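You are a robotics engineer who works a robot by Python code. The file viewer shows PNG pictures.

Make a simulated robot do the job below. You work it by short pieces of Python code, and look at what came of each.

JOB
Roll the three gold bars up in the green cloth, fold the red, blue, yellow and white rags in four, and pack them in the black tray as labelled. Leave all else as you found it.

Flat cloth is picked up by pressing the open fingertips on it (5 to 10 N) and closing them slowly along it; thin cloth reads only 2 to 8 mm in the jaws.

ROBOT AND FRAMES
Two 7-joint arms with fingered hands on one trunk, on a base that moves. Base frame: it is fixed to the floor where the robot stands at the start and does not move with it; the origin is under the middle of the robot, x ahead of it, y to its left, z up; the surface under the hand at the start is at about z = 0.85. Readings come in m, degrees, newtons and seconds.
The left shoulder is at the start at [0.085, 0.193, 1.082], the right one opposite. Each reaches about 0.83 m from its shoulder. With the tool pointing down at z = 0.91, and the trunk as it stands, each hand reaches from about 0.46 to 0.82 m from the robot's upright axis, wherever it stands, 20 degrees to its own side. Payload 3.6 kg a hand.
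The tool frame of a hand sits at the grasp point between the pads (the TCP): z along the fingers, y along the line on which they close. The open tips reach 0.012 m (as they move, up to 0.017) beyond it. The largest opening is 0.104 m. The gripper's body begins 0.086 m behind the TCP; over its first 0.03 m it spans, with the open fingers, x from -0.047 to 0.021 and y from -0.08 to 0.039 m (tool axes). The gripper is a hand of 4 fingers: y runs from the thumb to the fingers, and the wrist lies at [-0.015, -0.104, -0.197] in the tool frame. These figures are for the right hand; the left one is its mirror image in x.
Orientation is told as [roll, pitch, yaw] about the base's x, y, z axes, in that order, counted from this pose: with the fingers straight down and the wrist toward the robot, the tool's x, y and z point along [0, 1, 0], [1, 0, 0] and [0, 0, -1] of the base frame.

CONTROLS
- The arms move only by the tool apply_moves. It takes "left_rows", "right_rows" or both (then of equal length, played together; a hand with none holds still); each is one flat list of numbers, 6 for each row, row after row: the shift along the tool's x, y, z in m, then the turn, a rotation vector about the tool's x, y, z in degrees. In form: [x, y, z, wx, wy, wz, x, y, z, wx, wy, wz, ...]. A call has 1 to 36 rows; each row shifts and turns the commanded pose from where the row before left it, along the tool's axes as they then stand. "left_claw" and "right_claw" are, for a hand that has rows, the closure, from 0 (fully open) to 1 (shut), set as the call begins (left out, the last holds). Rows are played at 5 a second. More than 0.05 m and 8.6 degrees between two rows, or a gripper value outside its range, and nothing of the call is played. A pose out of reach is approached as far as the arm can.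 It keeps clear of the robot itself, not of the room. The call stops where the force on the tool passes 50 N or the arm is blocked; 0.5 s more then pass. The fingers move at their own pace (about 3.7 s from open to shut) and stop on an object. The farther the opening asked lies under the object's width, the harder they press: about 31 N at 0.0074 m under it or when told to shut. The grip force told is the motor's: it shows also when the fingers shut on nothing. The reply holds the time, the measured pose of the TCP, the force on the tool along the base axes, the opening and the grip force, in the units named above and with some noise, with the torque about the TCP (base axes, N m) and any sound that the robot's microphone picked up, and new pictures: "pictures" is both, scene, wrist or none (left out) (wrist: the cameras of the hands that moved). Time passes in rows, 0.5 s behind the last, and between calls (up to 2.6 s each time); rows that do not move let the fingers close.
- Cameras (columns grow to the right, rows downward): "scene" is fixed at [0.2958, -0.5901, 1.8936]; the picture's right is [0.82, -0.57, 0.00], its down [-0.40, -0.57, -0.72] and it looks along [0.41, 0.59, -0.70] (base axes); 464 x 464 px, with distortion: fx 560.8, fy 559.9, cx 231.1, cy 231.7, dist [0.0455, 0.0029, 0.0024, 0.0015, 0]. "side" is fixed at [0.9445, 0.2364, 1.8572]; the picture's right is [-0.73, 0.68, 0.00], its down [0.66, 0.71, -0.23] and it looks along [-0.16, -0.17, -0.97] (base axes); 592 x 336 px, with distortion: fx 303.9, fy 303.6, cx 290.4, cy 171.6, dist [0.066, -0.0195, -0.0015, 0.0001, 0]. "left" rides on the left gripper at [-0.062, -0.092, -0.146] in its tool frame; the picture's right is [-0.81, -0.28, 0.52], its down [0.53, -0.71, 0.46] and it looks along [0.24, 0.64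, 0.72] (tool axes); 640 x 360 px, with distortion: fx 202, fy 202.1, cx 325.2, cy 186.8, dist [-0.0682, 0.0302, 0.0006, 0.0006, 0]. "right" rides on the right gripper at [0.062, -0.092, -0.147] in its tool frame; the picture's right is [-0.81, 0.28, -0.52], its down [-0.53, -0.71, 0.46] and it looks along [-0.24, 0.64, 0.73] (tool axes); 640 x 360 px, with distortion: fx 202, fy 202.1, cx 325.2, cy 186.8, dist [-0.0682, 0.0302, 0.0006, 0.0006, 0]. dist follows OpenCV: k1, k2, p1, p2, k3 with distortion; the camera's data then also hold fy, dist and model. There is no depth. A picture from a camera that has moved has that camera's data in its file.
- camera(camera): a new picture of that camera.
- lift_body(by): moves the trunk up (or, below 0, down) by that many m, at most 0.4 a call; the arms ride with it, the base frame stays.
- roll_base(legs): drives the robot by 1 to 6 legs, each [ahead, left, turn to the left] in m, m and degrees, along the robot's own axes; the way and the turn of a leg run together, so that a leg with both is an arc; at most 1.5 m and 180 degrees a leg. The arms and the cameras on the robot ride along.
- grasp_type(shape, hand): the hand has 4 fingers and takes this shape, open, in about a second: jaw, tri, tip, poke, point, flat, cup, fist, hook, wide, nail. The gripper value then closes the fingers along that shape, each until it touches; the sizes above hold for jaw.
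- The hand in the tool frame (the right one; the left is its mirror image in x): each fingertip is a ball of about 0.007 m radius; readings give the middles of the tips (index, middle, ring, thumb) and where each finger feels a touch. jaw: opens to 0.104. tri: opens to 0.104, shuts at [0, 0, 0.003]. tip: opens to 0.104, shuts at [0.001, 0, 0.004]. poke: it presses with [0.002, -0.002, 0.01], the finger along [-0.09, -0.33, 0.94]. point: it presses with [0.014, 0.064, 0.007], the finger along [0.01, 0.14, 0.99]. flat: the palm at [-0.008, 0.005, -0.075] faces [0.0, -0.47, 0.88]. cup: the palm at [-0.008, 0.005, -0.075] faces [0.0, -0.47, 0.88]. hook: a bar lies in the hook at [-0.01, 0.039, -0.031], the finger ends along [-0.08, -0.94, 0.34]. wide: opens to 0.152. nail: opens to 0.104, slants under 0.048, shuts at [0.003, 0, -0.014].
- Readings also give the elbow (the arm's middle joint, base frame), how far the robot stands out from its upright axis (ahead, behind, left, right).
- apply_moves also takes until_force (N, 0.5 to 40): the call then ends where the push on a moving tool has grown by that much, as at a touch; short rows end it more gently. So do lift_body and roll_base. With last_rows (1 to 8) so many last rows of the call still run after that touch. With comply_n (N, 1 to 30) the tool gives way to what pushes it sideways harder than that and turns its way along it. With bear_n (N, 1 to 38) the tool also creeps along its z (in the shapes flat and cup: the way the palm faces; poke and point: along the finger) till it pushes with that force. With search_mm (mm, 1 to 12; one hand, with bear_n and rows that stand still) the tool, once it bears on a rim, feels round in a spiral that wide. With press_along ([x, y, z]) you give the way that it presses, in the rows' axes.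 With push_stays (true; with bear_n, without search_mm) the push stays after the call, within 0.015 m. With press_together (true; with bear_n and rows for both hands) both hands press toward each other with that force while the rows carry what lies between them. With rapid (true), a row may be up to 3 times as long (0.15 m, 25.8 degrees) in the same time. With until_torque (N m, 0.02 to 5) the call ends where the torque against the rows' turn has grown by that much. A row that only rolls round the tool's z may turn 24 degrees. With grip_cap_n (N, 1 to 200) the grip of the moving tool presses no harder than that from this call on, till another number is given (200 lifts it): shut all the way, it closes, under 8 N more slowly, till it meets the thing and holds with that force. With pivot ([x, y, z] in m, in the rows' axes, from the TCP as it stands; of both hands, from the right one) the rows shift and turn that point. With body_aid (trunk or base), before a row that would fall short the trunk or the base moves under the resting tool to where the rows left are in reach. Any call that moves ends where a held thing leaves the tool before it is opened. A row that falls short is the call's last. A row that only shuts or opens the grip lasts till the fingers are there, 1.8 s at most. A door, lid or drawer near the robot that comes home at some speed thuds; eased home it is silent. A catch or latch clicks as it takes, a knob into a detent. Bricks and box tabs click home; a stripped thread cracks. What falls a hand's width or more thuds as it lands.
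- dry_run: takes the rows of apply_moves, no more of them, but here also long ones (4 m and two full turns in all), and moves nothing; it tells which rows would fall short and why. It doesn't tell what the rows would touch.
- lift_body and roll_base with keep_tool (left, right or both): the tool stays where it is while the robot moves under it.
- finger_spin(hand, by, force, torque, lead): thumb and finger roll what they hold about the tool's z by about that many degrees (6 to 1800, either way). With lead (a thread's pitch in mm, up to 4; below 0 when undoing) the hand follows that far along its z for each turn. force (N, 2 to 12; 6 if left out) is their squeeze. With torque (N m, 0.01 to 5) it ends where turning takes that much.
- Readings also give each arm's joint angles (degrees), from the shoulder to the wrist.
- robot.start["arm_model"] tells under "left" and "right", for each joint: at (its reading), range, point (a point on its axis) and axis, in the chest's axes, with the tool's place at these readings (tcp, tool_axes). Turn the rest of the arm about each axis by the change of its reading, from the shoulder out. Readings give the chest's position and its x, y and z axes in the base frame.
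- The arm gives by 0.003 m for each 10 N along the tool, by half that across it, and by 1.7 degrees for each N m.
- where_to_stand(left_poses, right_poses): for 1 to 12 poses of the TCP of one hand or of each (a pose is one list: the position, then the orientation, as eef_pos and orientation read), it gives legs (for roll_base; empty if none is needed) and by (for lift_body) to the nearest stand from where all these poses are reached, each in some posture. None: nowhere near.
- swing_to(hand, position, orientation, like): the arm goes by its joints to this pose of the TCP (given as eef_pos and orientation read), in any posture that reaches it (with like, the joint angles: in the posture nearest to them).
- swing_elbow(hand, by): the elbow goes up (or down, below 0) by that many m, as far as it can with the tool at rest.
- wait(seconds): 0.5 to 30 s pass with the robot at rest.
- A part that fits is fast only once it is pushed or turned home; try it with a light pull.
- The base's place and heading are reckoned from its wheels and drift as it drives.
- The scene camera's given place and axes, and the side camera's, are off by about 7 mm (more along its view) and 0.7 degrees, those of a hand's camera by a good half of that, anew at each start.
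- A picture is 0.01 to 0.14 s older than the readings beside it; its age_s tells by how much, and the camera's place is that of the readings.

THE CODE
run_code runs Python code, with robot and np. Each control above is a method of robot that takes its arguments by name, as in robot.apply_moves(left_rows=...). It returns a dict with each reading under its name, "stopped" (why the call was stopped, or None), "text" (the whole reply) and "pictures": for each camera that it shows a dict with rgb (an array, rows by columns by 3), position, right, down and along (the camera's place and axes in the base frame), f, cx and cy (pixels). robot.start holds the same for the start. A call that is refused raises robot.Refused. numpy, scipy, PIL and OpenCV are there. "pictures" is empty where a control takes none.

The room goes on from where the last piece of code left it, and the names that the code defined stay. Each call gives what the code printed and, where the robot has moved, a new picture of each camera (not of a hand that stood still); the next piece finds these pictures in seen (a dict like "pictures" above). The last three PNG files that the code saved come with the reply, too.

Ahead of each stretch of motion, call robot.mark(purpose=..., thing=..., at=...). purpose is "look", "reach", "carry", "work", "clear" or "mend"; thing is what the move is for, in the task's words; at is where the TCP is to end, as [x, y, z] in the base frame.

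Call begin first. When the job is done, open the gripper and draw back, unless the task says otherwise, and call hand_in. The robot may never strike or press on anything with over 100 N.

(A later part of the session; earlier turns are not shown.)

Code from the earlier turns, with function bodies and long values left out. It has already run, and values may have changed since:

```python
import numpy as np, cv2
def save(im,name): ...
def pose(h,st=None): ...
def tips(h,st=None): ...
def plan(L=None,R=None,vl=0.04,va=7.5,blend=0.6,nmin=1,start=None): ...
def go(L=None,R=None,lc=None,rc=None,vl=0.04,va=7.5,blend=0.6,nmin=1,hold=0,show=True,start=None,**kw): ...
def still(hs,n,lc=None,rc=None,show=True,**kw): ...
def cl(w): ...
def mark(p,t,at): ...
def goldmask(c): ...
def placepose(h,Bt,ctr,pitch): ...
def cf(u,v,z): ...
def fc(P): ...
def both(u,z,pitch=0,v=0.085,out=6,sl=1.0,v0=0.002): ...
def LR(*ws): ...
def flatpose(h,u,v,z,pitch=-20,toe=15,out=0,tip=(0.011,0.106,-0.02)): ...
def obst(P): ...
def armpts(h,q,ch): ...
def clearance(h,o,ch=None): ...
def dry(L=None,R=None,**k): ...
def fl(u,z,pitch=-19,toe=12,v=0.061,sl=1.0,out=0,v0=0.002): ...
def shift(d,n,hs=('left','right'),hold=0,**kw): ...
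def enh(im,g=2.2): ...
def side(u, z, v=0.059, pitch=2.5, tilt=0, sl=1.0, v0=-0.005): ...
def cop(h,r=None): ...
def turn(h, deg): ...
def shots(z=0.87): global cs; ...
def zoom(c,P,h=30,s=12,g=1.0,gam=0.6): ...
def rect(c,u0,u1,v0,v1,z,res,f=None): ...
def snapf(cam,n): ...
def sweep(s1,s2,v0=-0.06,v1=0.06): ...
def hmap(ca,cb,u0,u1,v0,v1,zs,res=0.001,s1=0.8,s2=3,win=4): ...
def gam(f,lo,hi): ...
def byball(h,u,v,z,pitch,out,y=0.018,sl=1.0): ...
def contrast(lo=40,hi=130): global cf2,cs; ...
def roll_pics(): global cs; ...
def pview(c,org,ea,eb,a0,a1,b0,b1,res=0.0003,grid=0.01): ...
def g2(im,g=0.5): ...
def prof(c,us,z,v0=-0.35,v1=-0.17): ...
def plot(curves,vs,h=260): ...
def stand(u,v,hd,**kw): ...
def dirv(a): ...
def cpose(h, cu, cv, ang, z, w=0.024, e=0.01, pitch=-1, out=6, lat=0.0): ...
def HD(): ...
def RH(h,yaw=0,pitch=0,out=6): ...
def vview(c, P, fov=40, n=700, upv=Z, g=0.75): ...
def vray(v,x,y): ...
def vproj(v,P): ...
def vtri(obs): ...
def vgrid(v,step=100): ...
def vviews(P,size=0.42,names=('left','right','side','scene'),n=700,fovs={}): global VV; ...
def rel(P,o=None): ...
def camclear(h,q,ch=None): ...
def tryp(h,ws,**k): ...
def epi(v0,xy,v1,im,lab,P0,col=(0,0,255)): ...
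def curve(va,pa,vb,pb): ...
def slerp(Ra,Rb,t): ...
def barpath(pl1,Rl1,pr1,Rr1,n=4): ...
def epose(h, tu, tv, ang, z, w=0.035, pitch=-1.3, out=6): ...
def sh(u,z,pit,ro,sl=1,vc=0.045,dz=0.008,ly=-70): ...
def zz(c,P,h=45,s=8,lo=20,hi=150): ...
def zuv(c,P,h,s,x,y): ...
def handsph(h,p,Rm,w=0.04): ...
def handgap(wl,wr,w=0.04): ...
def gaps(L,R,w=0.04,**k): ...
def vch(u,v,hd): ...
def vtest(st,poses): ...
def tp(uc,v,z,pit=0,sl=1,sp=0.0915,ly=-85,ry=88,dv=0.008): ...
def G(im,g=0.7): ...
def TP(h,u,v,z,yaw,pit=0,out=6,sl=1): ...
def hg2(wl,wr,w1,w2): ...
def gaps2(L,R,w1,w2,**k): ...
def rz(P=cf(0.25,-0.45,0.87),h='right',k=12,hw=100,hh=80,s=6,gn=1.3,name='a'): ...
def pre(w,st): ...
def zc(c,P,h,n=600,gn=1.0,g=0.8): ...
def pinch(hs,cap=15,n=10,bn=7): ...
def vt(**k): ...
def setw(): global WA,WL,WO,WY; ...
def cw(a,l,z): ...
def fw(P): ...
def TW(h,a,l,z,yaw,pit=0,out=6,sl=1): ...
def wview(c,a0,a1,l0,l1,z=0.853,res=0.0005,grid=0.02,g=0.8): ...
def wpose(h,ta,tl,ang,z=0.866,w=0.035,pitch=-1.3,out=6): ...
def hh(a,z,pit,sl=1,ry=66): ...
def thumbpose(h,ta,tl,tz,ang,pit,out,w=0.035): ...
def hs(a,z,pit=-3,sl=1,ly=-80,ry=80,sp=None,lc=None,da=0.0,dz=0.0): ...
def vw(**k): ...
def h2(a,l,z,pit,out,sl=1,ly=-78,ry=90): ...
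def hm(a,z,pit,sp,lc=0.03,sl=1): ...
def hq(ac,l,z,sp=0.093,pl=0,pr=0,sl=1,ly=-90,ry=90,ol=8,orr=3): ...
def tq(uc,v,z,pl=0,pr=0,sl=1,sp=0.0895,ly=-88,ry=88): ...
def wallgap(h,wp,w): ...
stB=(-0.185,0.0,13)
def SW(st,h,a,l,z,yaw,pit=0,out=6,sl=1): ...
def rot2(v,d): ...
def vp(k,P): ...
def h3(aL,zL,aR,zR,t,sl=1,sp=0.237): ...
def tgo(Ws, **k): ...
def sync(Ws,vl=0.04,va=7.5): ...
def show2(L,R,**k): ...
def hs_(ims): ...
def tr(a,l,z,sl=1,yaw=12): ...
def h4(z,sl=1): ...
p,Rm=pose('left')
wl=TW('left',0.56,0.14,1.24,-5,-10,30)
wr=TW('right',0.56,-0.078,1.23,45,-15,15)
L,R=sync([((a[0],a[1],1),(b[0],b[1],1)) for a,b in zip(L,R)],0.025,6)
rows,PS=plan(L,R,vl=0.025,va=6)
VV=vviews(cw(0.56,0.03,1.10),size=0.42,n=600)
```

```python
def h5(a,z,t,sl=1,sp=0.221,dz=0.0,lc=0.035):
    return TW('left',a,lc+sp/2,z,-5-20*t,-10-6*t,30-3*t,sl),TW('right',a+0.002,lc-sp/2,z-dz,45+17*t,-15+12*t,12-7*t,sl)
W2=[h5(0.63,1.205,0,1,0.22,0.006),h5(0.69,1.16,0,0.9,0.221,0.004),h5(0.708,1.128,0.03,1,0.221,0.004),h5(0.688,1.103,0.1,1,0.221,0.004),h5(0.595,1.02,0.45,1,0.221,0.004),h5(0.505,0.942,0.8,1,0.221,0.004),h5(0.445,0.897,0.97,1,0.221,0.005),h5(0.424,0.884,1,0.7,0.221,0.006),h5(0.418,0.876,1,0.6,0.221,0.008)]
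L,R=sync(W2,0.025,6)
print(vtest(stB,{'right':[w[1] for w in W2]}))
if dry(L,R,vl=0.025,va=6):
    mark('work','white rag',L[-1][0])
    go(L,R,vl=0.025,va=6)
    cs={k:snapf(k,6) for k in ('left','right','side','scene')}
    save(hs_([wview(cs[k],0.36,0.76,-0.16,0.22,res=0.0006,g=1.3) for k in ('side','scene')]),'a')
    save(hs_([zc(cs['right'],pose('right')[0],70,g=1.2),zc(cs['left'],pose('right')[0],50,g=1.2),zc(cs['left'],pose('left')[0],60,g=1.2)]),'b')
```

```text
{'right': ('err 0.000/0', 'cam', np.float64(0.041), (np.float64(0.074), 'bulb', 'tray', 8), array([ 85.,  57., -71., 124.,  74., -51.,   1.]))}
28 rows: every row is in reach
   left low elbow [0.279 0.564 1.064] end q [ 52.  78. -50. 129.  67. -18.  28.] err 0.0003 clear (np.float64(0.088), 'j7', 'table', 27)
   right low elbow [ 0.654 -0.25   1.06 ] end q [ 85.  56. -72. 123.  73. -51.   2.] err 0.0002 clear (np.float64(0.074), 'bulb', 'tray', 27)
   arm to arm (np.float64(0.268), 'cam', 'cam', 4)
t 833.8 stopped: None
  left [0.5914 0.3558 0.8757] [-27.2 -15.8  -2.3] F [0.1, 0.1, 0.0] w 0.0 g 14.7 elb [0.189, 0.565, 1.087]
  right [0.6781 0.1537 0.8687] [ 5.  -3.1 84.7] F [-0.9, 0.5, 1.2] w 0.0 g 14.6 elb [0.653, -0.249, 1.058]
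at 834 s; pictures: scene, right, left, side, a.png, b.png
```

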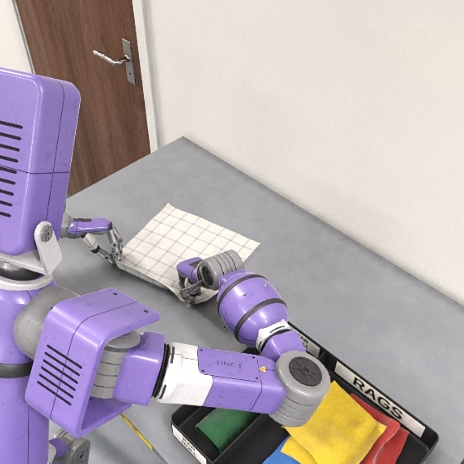

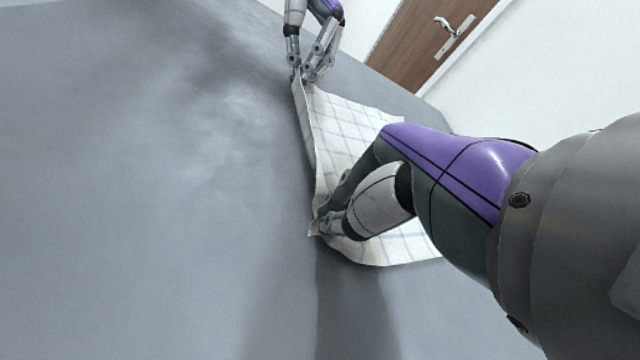

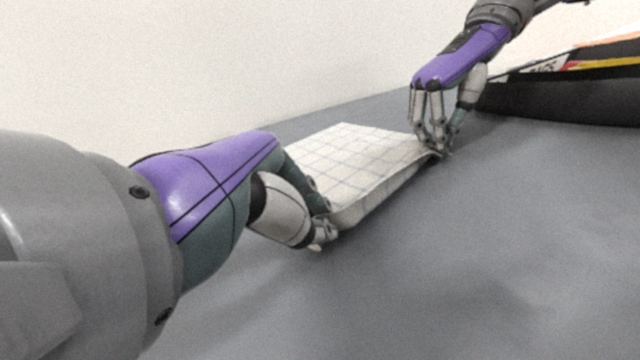

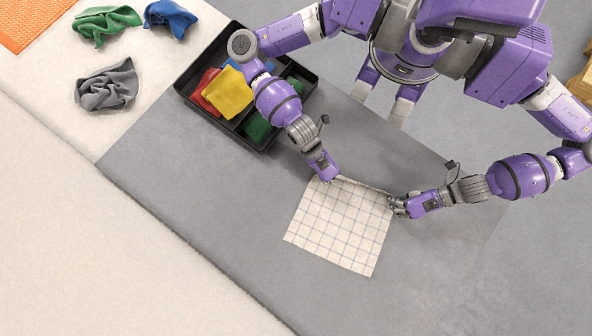

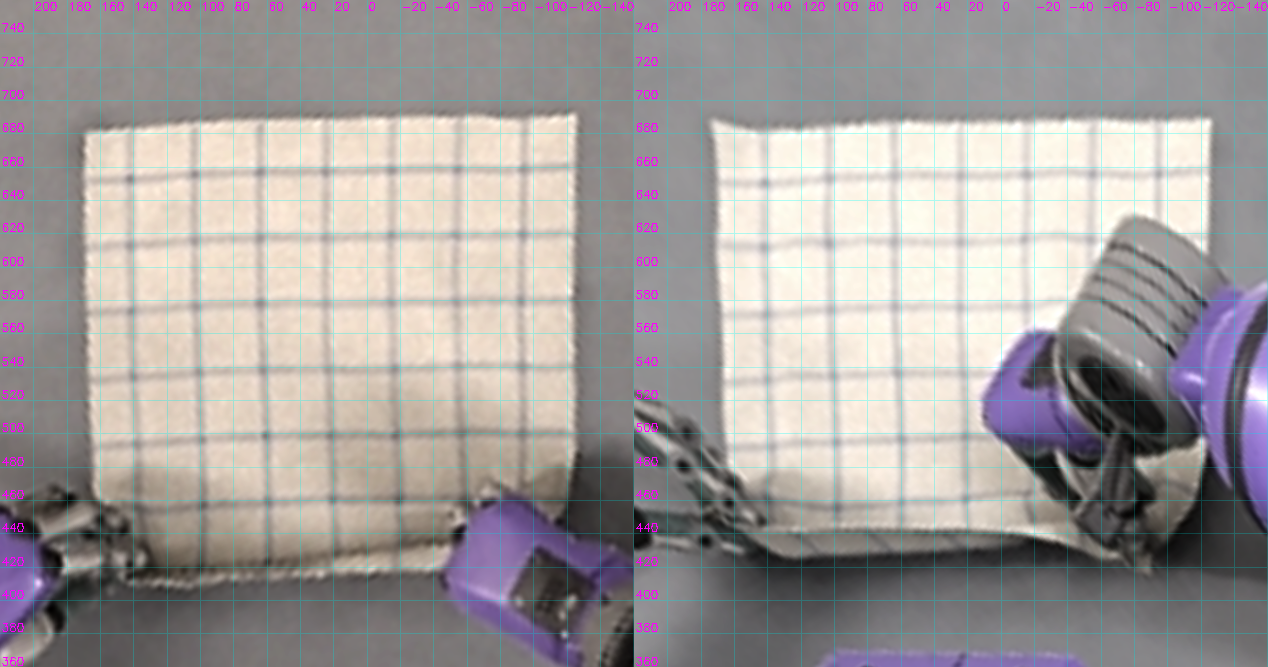

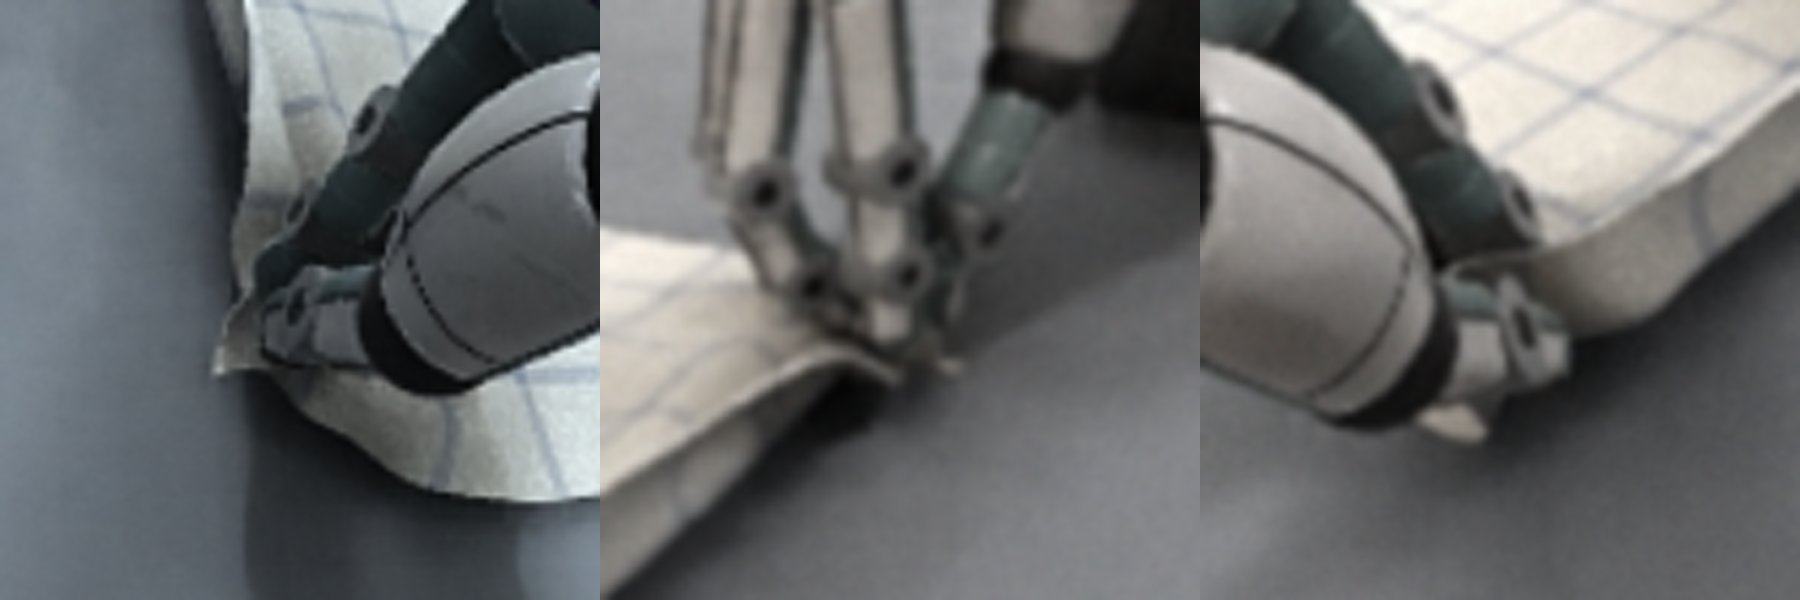

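```python
p,Rm=pose('right'); d=Rm[:,1]*[1,1,0]; d/=np.linalg.norm(d)
mark('clear','white rag',p-0.021*d)
still(('right',),2,bear_n=4,show=False)
shift(-0.021*d,8,hs=('right',),right_claw=cl(0.044),bear_n=4)
cs={k:snapf(k,5) for k in ('left','right')}
save(np.hstack([zc(cs['right'],pose('right')[0],70,n=800,g=1.1),zc(cs['left'],pose('right')[0],50,n=800,g=1.2)]),'b')
print([fw(t).round(3) for t in tips('right')])
```

```text
t 837.0 stopped: None
  right [0.6761 0.1332 0.8634] [ 5.  -3.  84.7] F [-0.9, 0.6, 2.5] w 0.0426 g 0.1 elb [0.642, -0.268, 1.063]
     right_touch : [None, None, None, [-0.0048, -0.031, 0.012]]
[array([ 0.418, -0.064,  0.862]), array([ 0.434, -0.071,  0.86 ]), array([ 0.448, -0.079,  0.862]), array([ 0.396, -0.118,  0.859])]
at 838 s; pictures: scene, right, side, b.png
```

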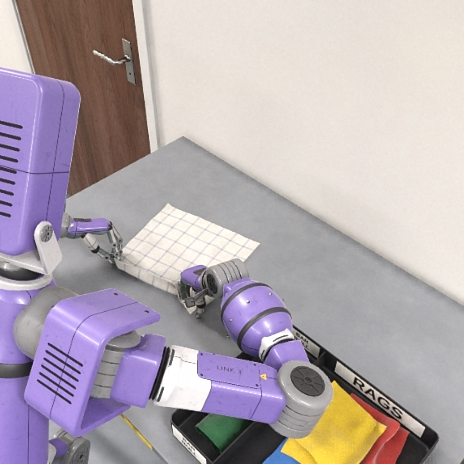

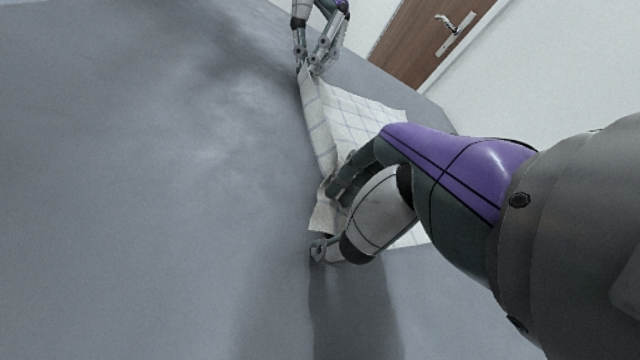

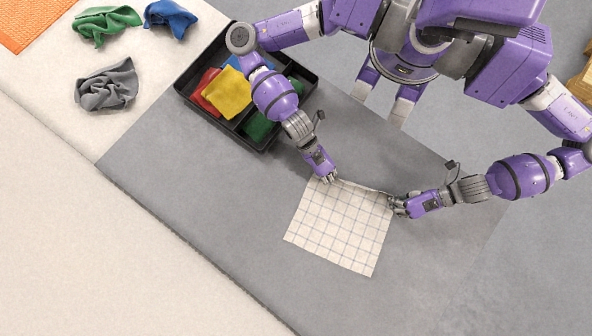

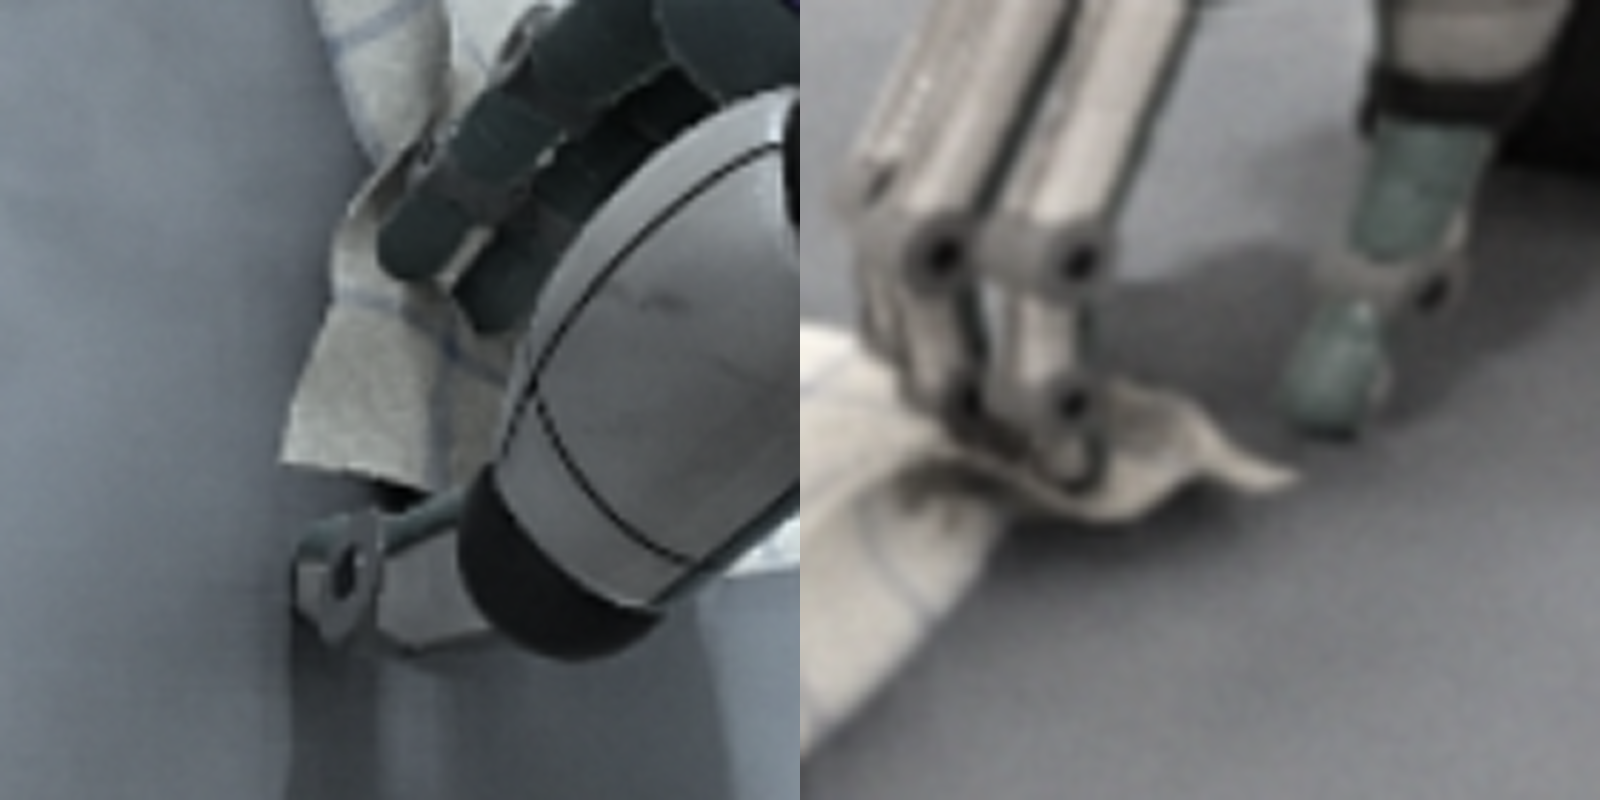

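```python
def ftips(h,w,wd):
    s=-1 if h=='left' else 1; t=wd/2+0.007
    T=np.array([[0.006*s,t,0.004],[-0.011*s,t,0.004],[-0.0275*s,t+0.001,0],[0,-t-0.0005,0.0028]])
    return np.array([fw(p) for p in w[0]+T@w[1].T]).round(4)
Wl=[TW('left',0.403,0.152,0.875,-30,-10,22,0.35),TW('left',0.378,0.166,0.869,-38,-2,12,0.6),TW('left',0.352,0.184,0.868,-45,0,10,0.8),TW('left',0.352,0.196,0.895,-45,0,10)]
Wr=[TW('right',0.409,-0.093,0.8655,58,0.5,4,0.35),TW('right',0.385,-0.105,0.8655,56,1.5,4,0.6),TW('right',0.358,-0.122,0.866,55,1.5,4,0.8),TW('right',0.358,-0.13,0.893,55,1,4)]
for a,b in zip(Wl,Wr): print(ftips('left',a,0.035).tolist(),'\n   ',ftips('right',b,0.035).tolist())
L,R=sync(list(zip(Wl,Wr)),0.015,5); dry(L,R,vl=0.015,va=5,blend=0.4)
print([fc(p).round(3) for p in (Wr[2][0],)])
```

```text
[[0.4206, 0.1337, 0.8778], [0.4294, 0.1468, 0.8715], [0.439, 0.1606, 0.8693], [0.3815, 0.1632, 0.8681]] 
    [[0.4167, -0.0689, 0.8617], [0.431, -0.0779, 0.8605], [0.4458, -0.0859, 0.8634], [0.3956, -0.1141, 0.8629]]
[[0.3932, 0.1456, 0.8672], [0.4036, 0.1586, 0.8637], [0.4148, 0.1714, 0.8642], [0.358, 0.1809, 0.8654]] 
    [[0.3934, -0.0813, 0.8613], [0.4075, -0.0908, 0.8601], [0.422, -0.0992, 0.8629], [0.3708, -0.1257, 0.8634]]
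[[0.3647, 0.162, 0.8651], [0.3765, 0.1738, 0.8622], [0.3892, 0.1851, 0.8632], [0.334, 0.2013, 0.8652]] 
    [[0.3669, -0.0984, 0.8618], [0.3807, -0.1082, 0.8606], [0.3951, -0.1169, 0.8634], [0.3435, -0.1424, 0.8639]]
[[0.3647, 0.174, 0.8921], [0.3765, 0.1858, 0.8892], [0.3892, 0.1971, 0.8902], [0.334, 0.2133, 0.8922]] 
    [[0.3669, -0.1064, 0.889], [0.3808, -0.1161, 0.8878], [0.3951, -0.1249, 0.8906], [0.3435, -0.1504, 0.8906]]
17 rows: every row is in reach
   left low elbow [0.189 0.565 1.088] end q [ 62.  88. -49. 138.  83. -43.   5.] err 0.0002 clear (np.float64(0.088), 'j7', 'table', 0)
   right low elbow [ 0.647 -0.261  1.063] end q [ 84.  72. -68. 140.  70. -54.  13.] err 0.0003 clear (np.float64(0.073), 'bulb', 'tray', 0)
   arm to arm (np.float64(0.3), 'cam', 'cam', 6)
[array([ 0.19 , -0.042,  0.866])]
at 838 s; pictures: scene, side
```

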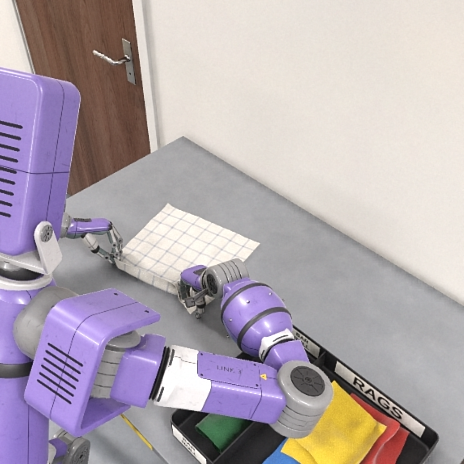

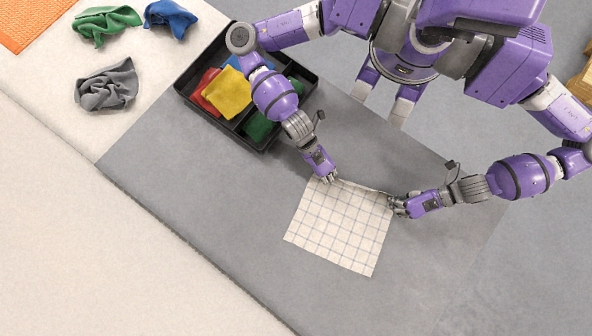

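```python
mark('clear','white rag',Wl[-1][0])
go(L,R,vl=0.015,va=5,blend=0.4,lc=cl(0.035),rc=cl(0.036))
cs={k:snapf(k,6) for k in ('left','right','side','scene')}
save(hs_([wview(cs[k],0.34,0.72,-0.16,0.22,res=0.0006,g=1.3) for k in ('side','scene','right')]),'a')
save(hs_([zc(cs['right'],cw(0.40,-0.05,0.86),90,n=800,g=1.1),zc(cs['left'],cw(0.40,0.08,0.86),90,n=800,g=1.2)]),'b')
```

```text
t 841.7 stopped: None
  left [0.5104 0.3768 0.8947] [ -9.7  -0.2 -22.4] F [0.4, 0.6, 0.0] w 0.0352 g 0.1 elb [0.169, 0.568, 1.143]
  right [0.6419 0.0782 0.8918] [ 3.9  1.1 77.8] F [-0.7, -0.1, 0.4] w 0.0345 g 0.0 elb [0.613, -0.313, 1.096]
at 842 s; pictures: scene, right, left, side, a.png, b.png
```

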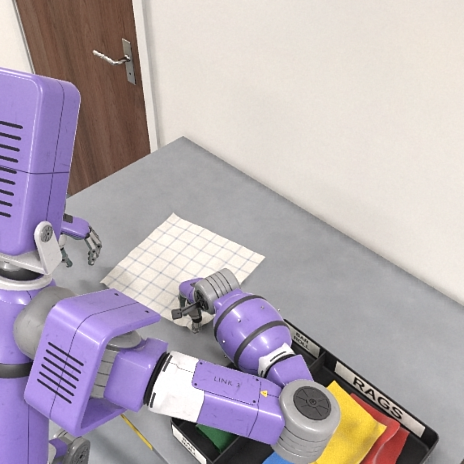

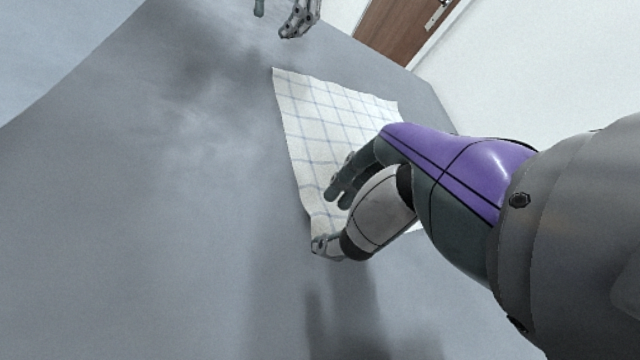

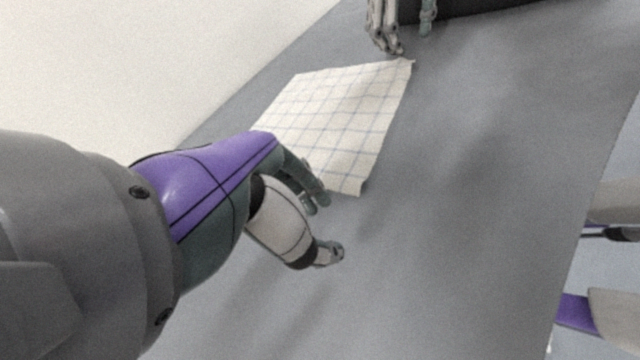

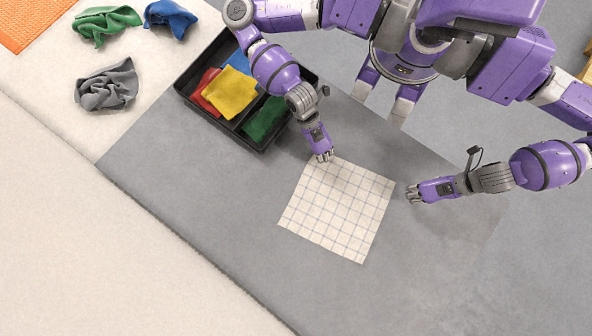

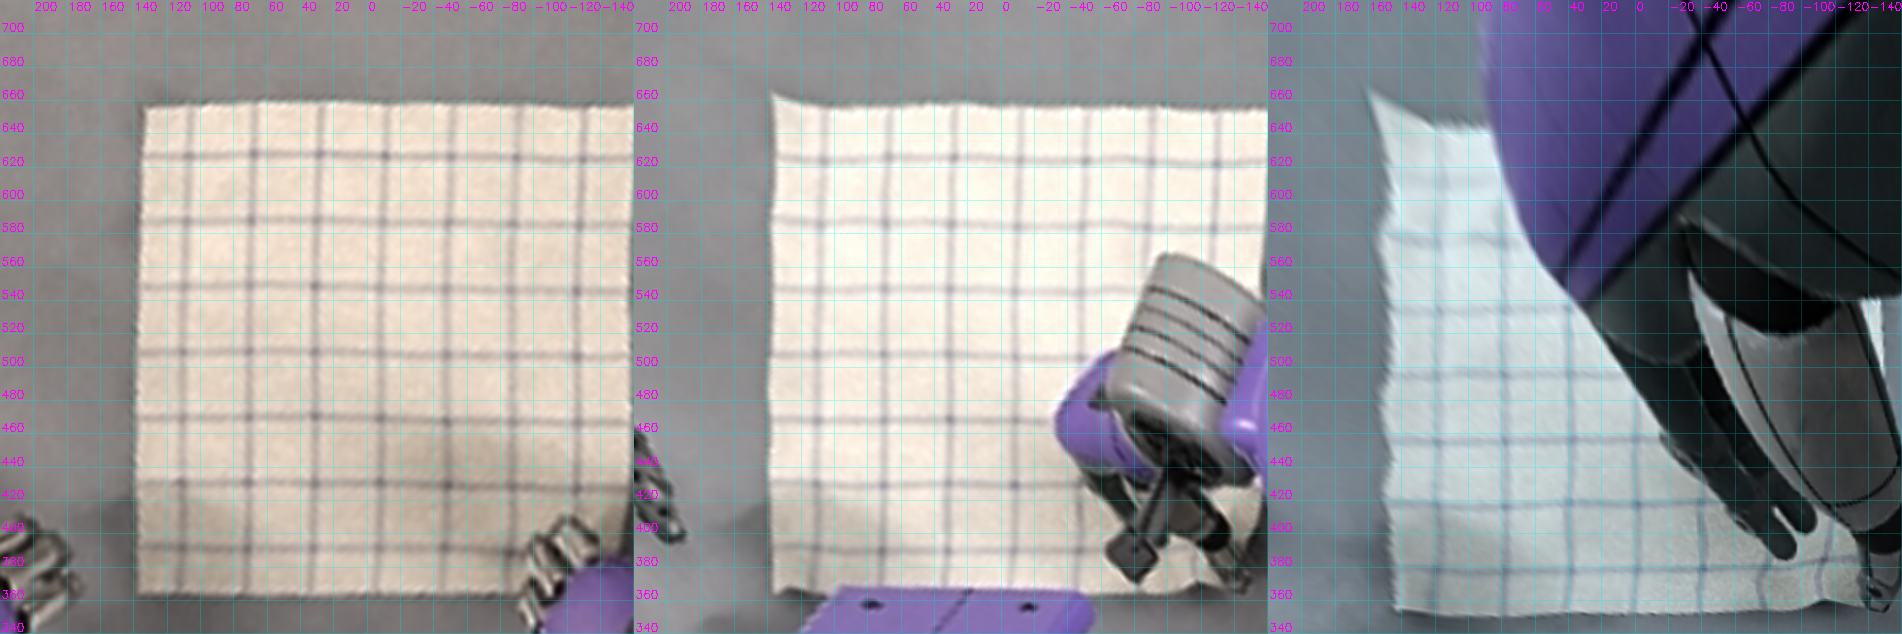

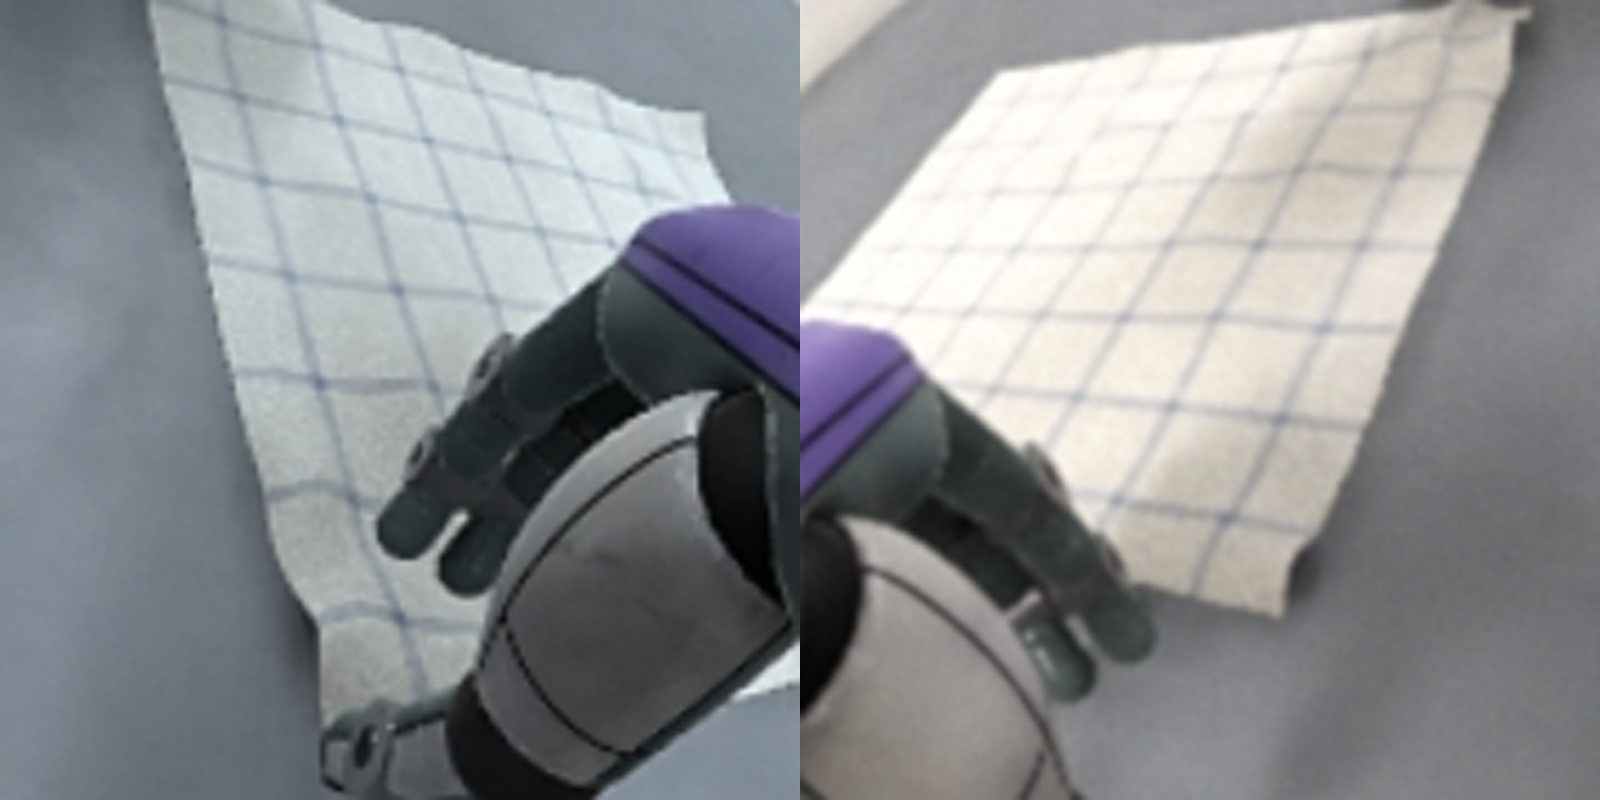

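```python
Ws=[(TW('left',0.42,0.16,0.91,-22,-1,6),TW('right',0.42,-0.135,0.91,28,0,4)),(TW('left',0.49,0.127,0.895,-2,-1.3,4),TW('right',0.488,-0.135,0.895,0,-1.3,4)),(TW('left',0.496,0.125,0.872,-1,-1.3,4,0.6),TW('right',0.494,-0.135,0.872,-1,-1.3,4,0.6))]
L,R=sync(Ws,0.03,7)
if dry(L,R,vl=0.03,va=7):
    mark('reach','white rag, middles of the side hems',L[-1][0])
    go(L,R,vl=0.03,va=7)
    cs={k:snapf(k,6) for k in ('left','right')}
    save(hs_([wview(cs['left'],0.40,0.66,0.0,0.18,res=0.0003,g=1.3,grid=0.01),wview(cs['right'],0.40,0.66,-0.19,-0.01,res=0.0003,g=1.1,grid=0.01)]),'a')
    print([fw(t).round(4) for t in tips('left')],[fw(t).round(4) for t in tips('right')])
```

```text
13 rows: every row is in reach
   left low elbow [0.336 0.525 0.999] end q [ 71.  46. -54. 125.  31. -85.  63.] err 0.0001 clear (np.float64(0.092), 'elbow', 'table', 12)
   right low elbow [ 0.658 -0.228  1.039] end q [ 82.  51. -67. 126.  33. -80.  71.] err 0.0001 clear (np.float64(0.069), 'bulb', 'tray', 12)
   arm to arm (np.float64(0.105), 'cam', 'cam', 11)
t 844.7 stopped: None
  left [0.6716 0.3671 0.8719] [-4.2 -1.  21.5] F [0.0, 0.3, 0.3] w 0.0352 g 0.0 elb [0.336, 0.525, 1.0]
  right [0.7702 0.1258 0.8722] [ 4.3 -1.2 21.5] F [-0.8, -0.1, 0.5] w 0.0345 g 0.1 elb [0.657, -0.229, 1.039]
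[array([0.5213, 0.118 , 0.8691]), array([0.521 , 0.1351, 0.8677]), array([0.522 , 0.151 , 0.8696]), array([0.4701, 0.1251, 0.8688])] [array([ 0.5189, -0.1299,  0.8692]), array([ 0.5205, -0.1471,  0.8686]), array([ 0.5185, -0.1631,  0.8704]), array([ 0.4685, -0.1351,  0.8693])]
at 845 s; pictures: scene, right, left, side, a.png
```

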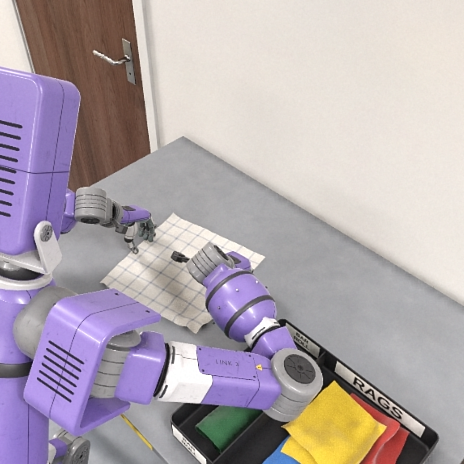

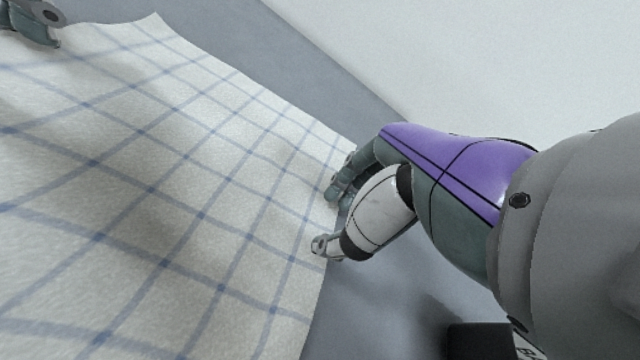

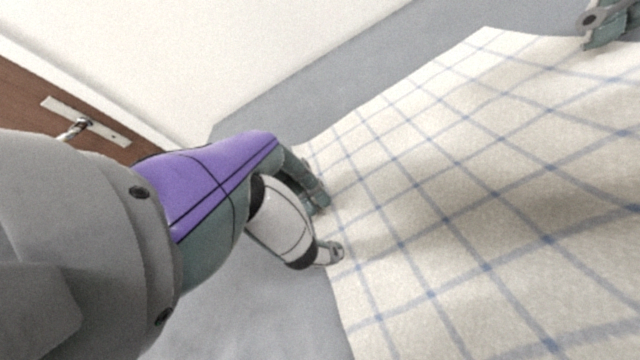

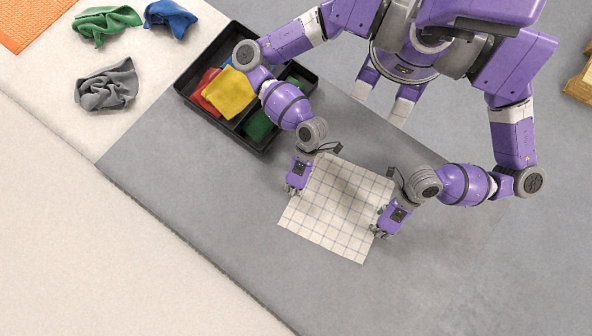

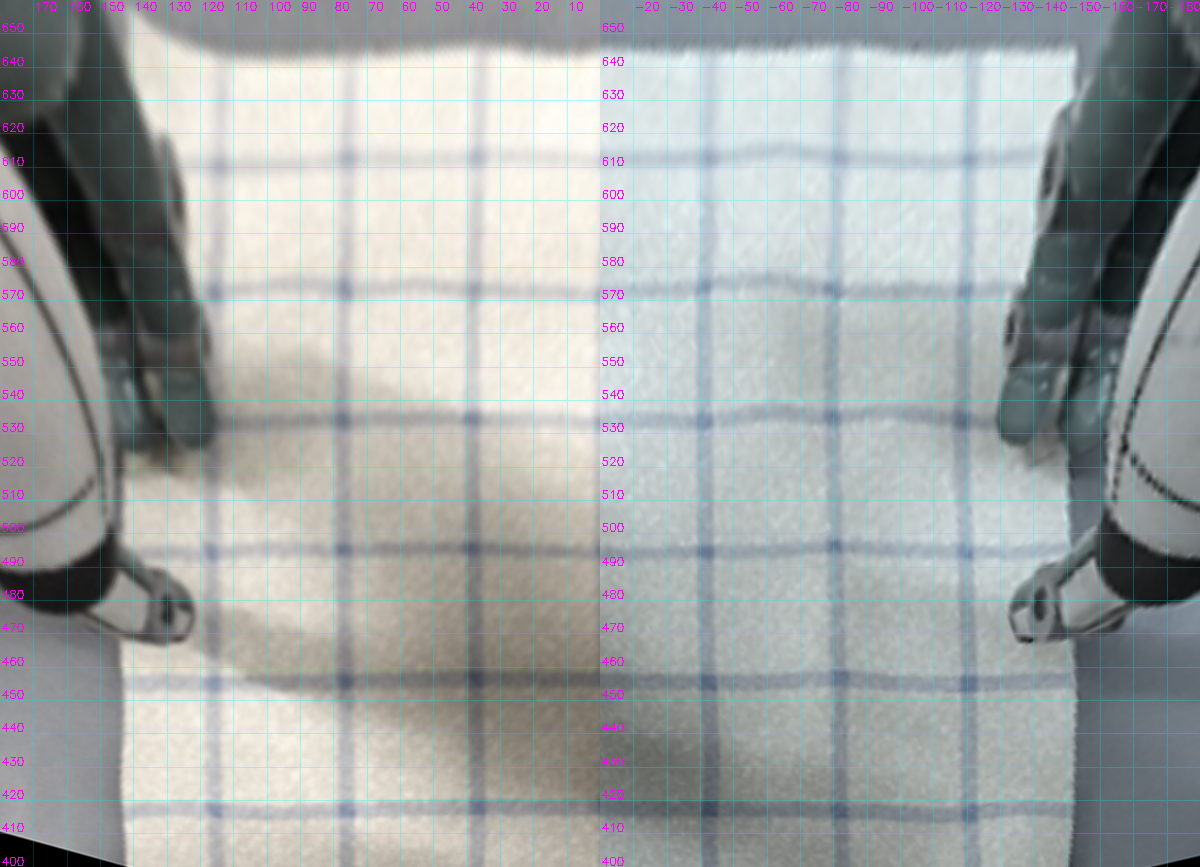

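```python
Ws=[(TW('left',0.497,0.125,0.8665,-1,-1.3,4,0.6),TW('right',0.4965,-0.132,0.8665,-1,-1.3,4,0.6))]
L,R=sync(Ws,0.02,7)
mark('work','white rag, first fold',cw(0.575,0.16,1.04))
go(L,R,vl=0.02,blend=0.3,show=False)
pinch(('left','right'))
print(fw(pose('left')[0]),fw(pose('right')[0]))
lc_=0.03
Ws=[(TW('left',0.498,0.125,0.885,-1,-1.3,4,0.6),TW('right',0.497,-0.132,0.885,-1,-1.3,4,0.6)),hm(0.52,0.96,0,0.257,0.008),hm(0.545,1.04,0,0.257,lc_,0.8)]
L,R=sync(Ws,0.025,6)
go(L,R,vl=0.025,va=6)
for i in range(4): snapf('side',3)
cs={k:snapf(k,5) for k in ('left','right','side','scene')}
VV=vviews(cw(0.545,0.03,0.96),size=0.40,n=600)
save(np.vstack([np.hstack([G(vgrid(VV[k]),1.4) for k in ('left','right')]),np.hstack([G(vgrid(VV[k]),1.4) for k in ('scene','side')])]),'b')
```

```text
t 850.9 stopped: None
  left [0.6723 0.3675 0.8636] [-4.  -1.6 21.9] F [-0.7, 0.5, 7.9] w 0.0 g 15.1 elb [0.334, 0.523, 0.995]
  right [0.7704 0.1317 0.8627] [ 4.  -1.5 21.5] F [-1.8, 0.5, 6.6] w 0.0 g 14.9 elb [0.656, -0.223, 1.032]
     left_mean force : [-0.73, 0.23, 6.57]
     right_mean force : [-1.64, 0.72, 6.93]
[0.4972 0.1249 0.8636] [ 0.4967 -0.1305  0.8627]
t 853.6 stopped: None
  left [0.7034 0.4169 1.0362] [-3.7  0.2 22.7] F [0.3, 0.3, -0.1] w 0.0 g 14.9 elb [0.394, 0.536, 1.075]
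  right [0.8031 0.1798 1.0366] [ 3.9  0.  22.8] F [-0.7, 0.2, 0.4] w 0.0 g 14.8 elb [0.707, -0.147, 1.107]
at 856 s; pictures: scene, right, left, side, b.png
```

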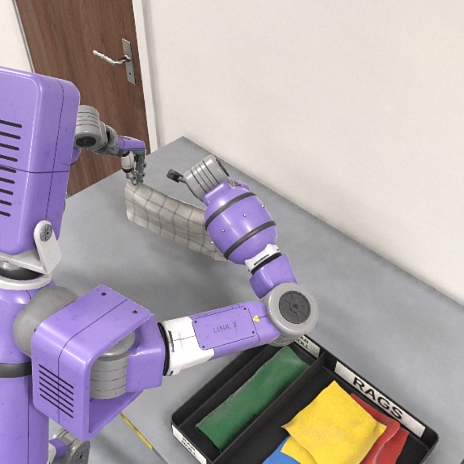

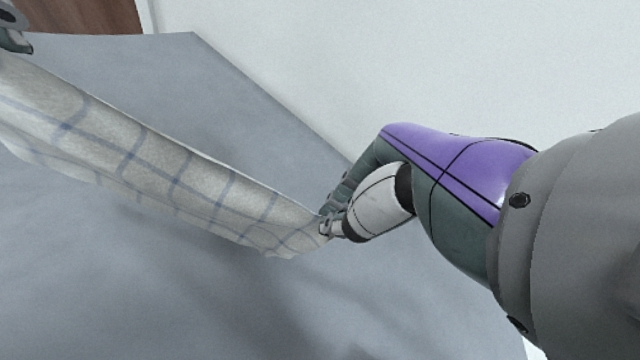

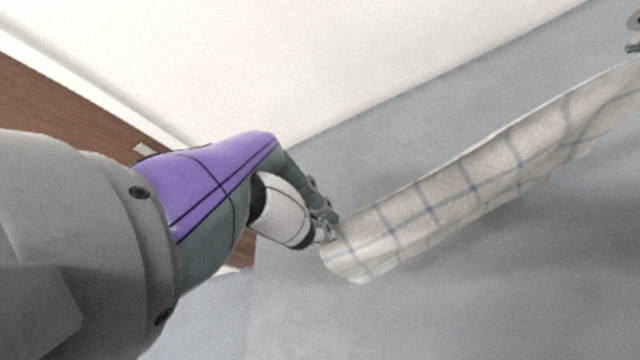

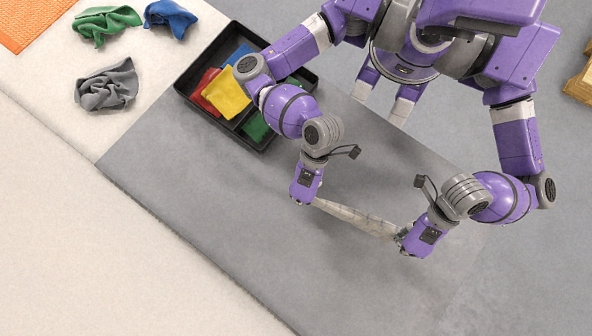

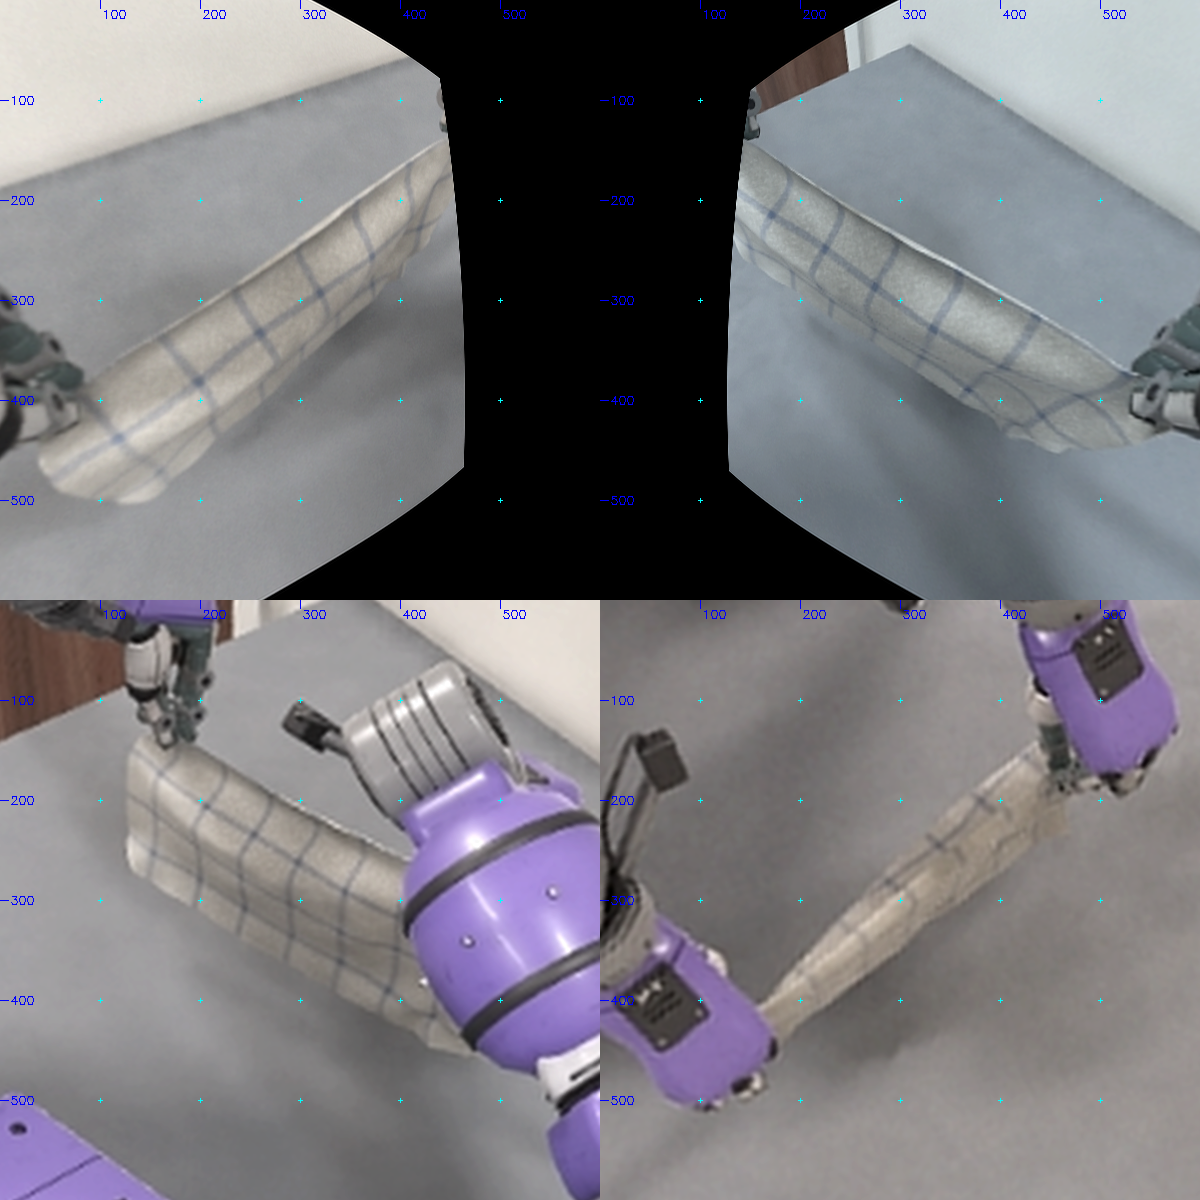

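```python
cs={k:snapf(k,12) for k in ('left','right','side','scene')}
VV=vviews(cw(0.545,0.03,0.94),size=0.34,n=900)
save(np.hstack([G(vgrid(VV[k]),1.7) for k in ('left','right')]),'a')
save(np.hstack([G(vgrid(VV[k]),1.7) for k in ('scene','side')]),'b')
for k in ('scene','side'): print(k,[vp(k,t).round() for t in tips('left')])
```

```text
scene [array([209., 125.]), array([174., 110.]), array([133.,  87.]), array([173., 128.])]
side [array([723., 181.]), array([758., 151.]), array([793., 109.]), array([721., 144.])]
at 856 s; pictures: a.png, b.png
```

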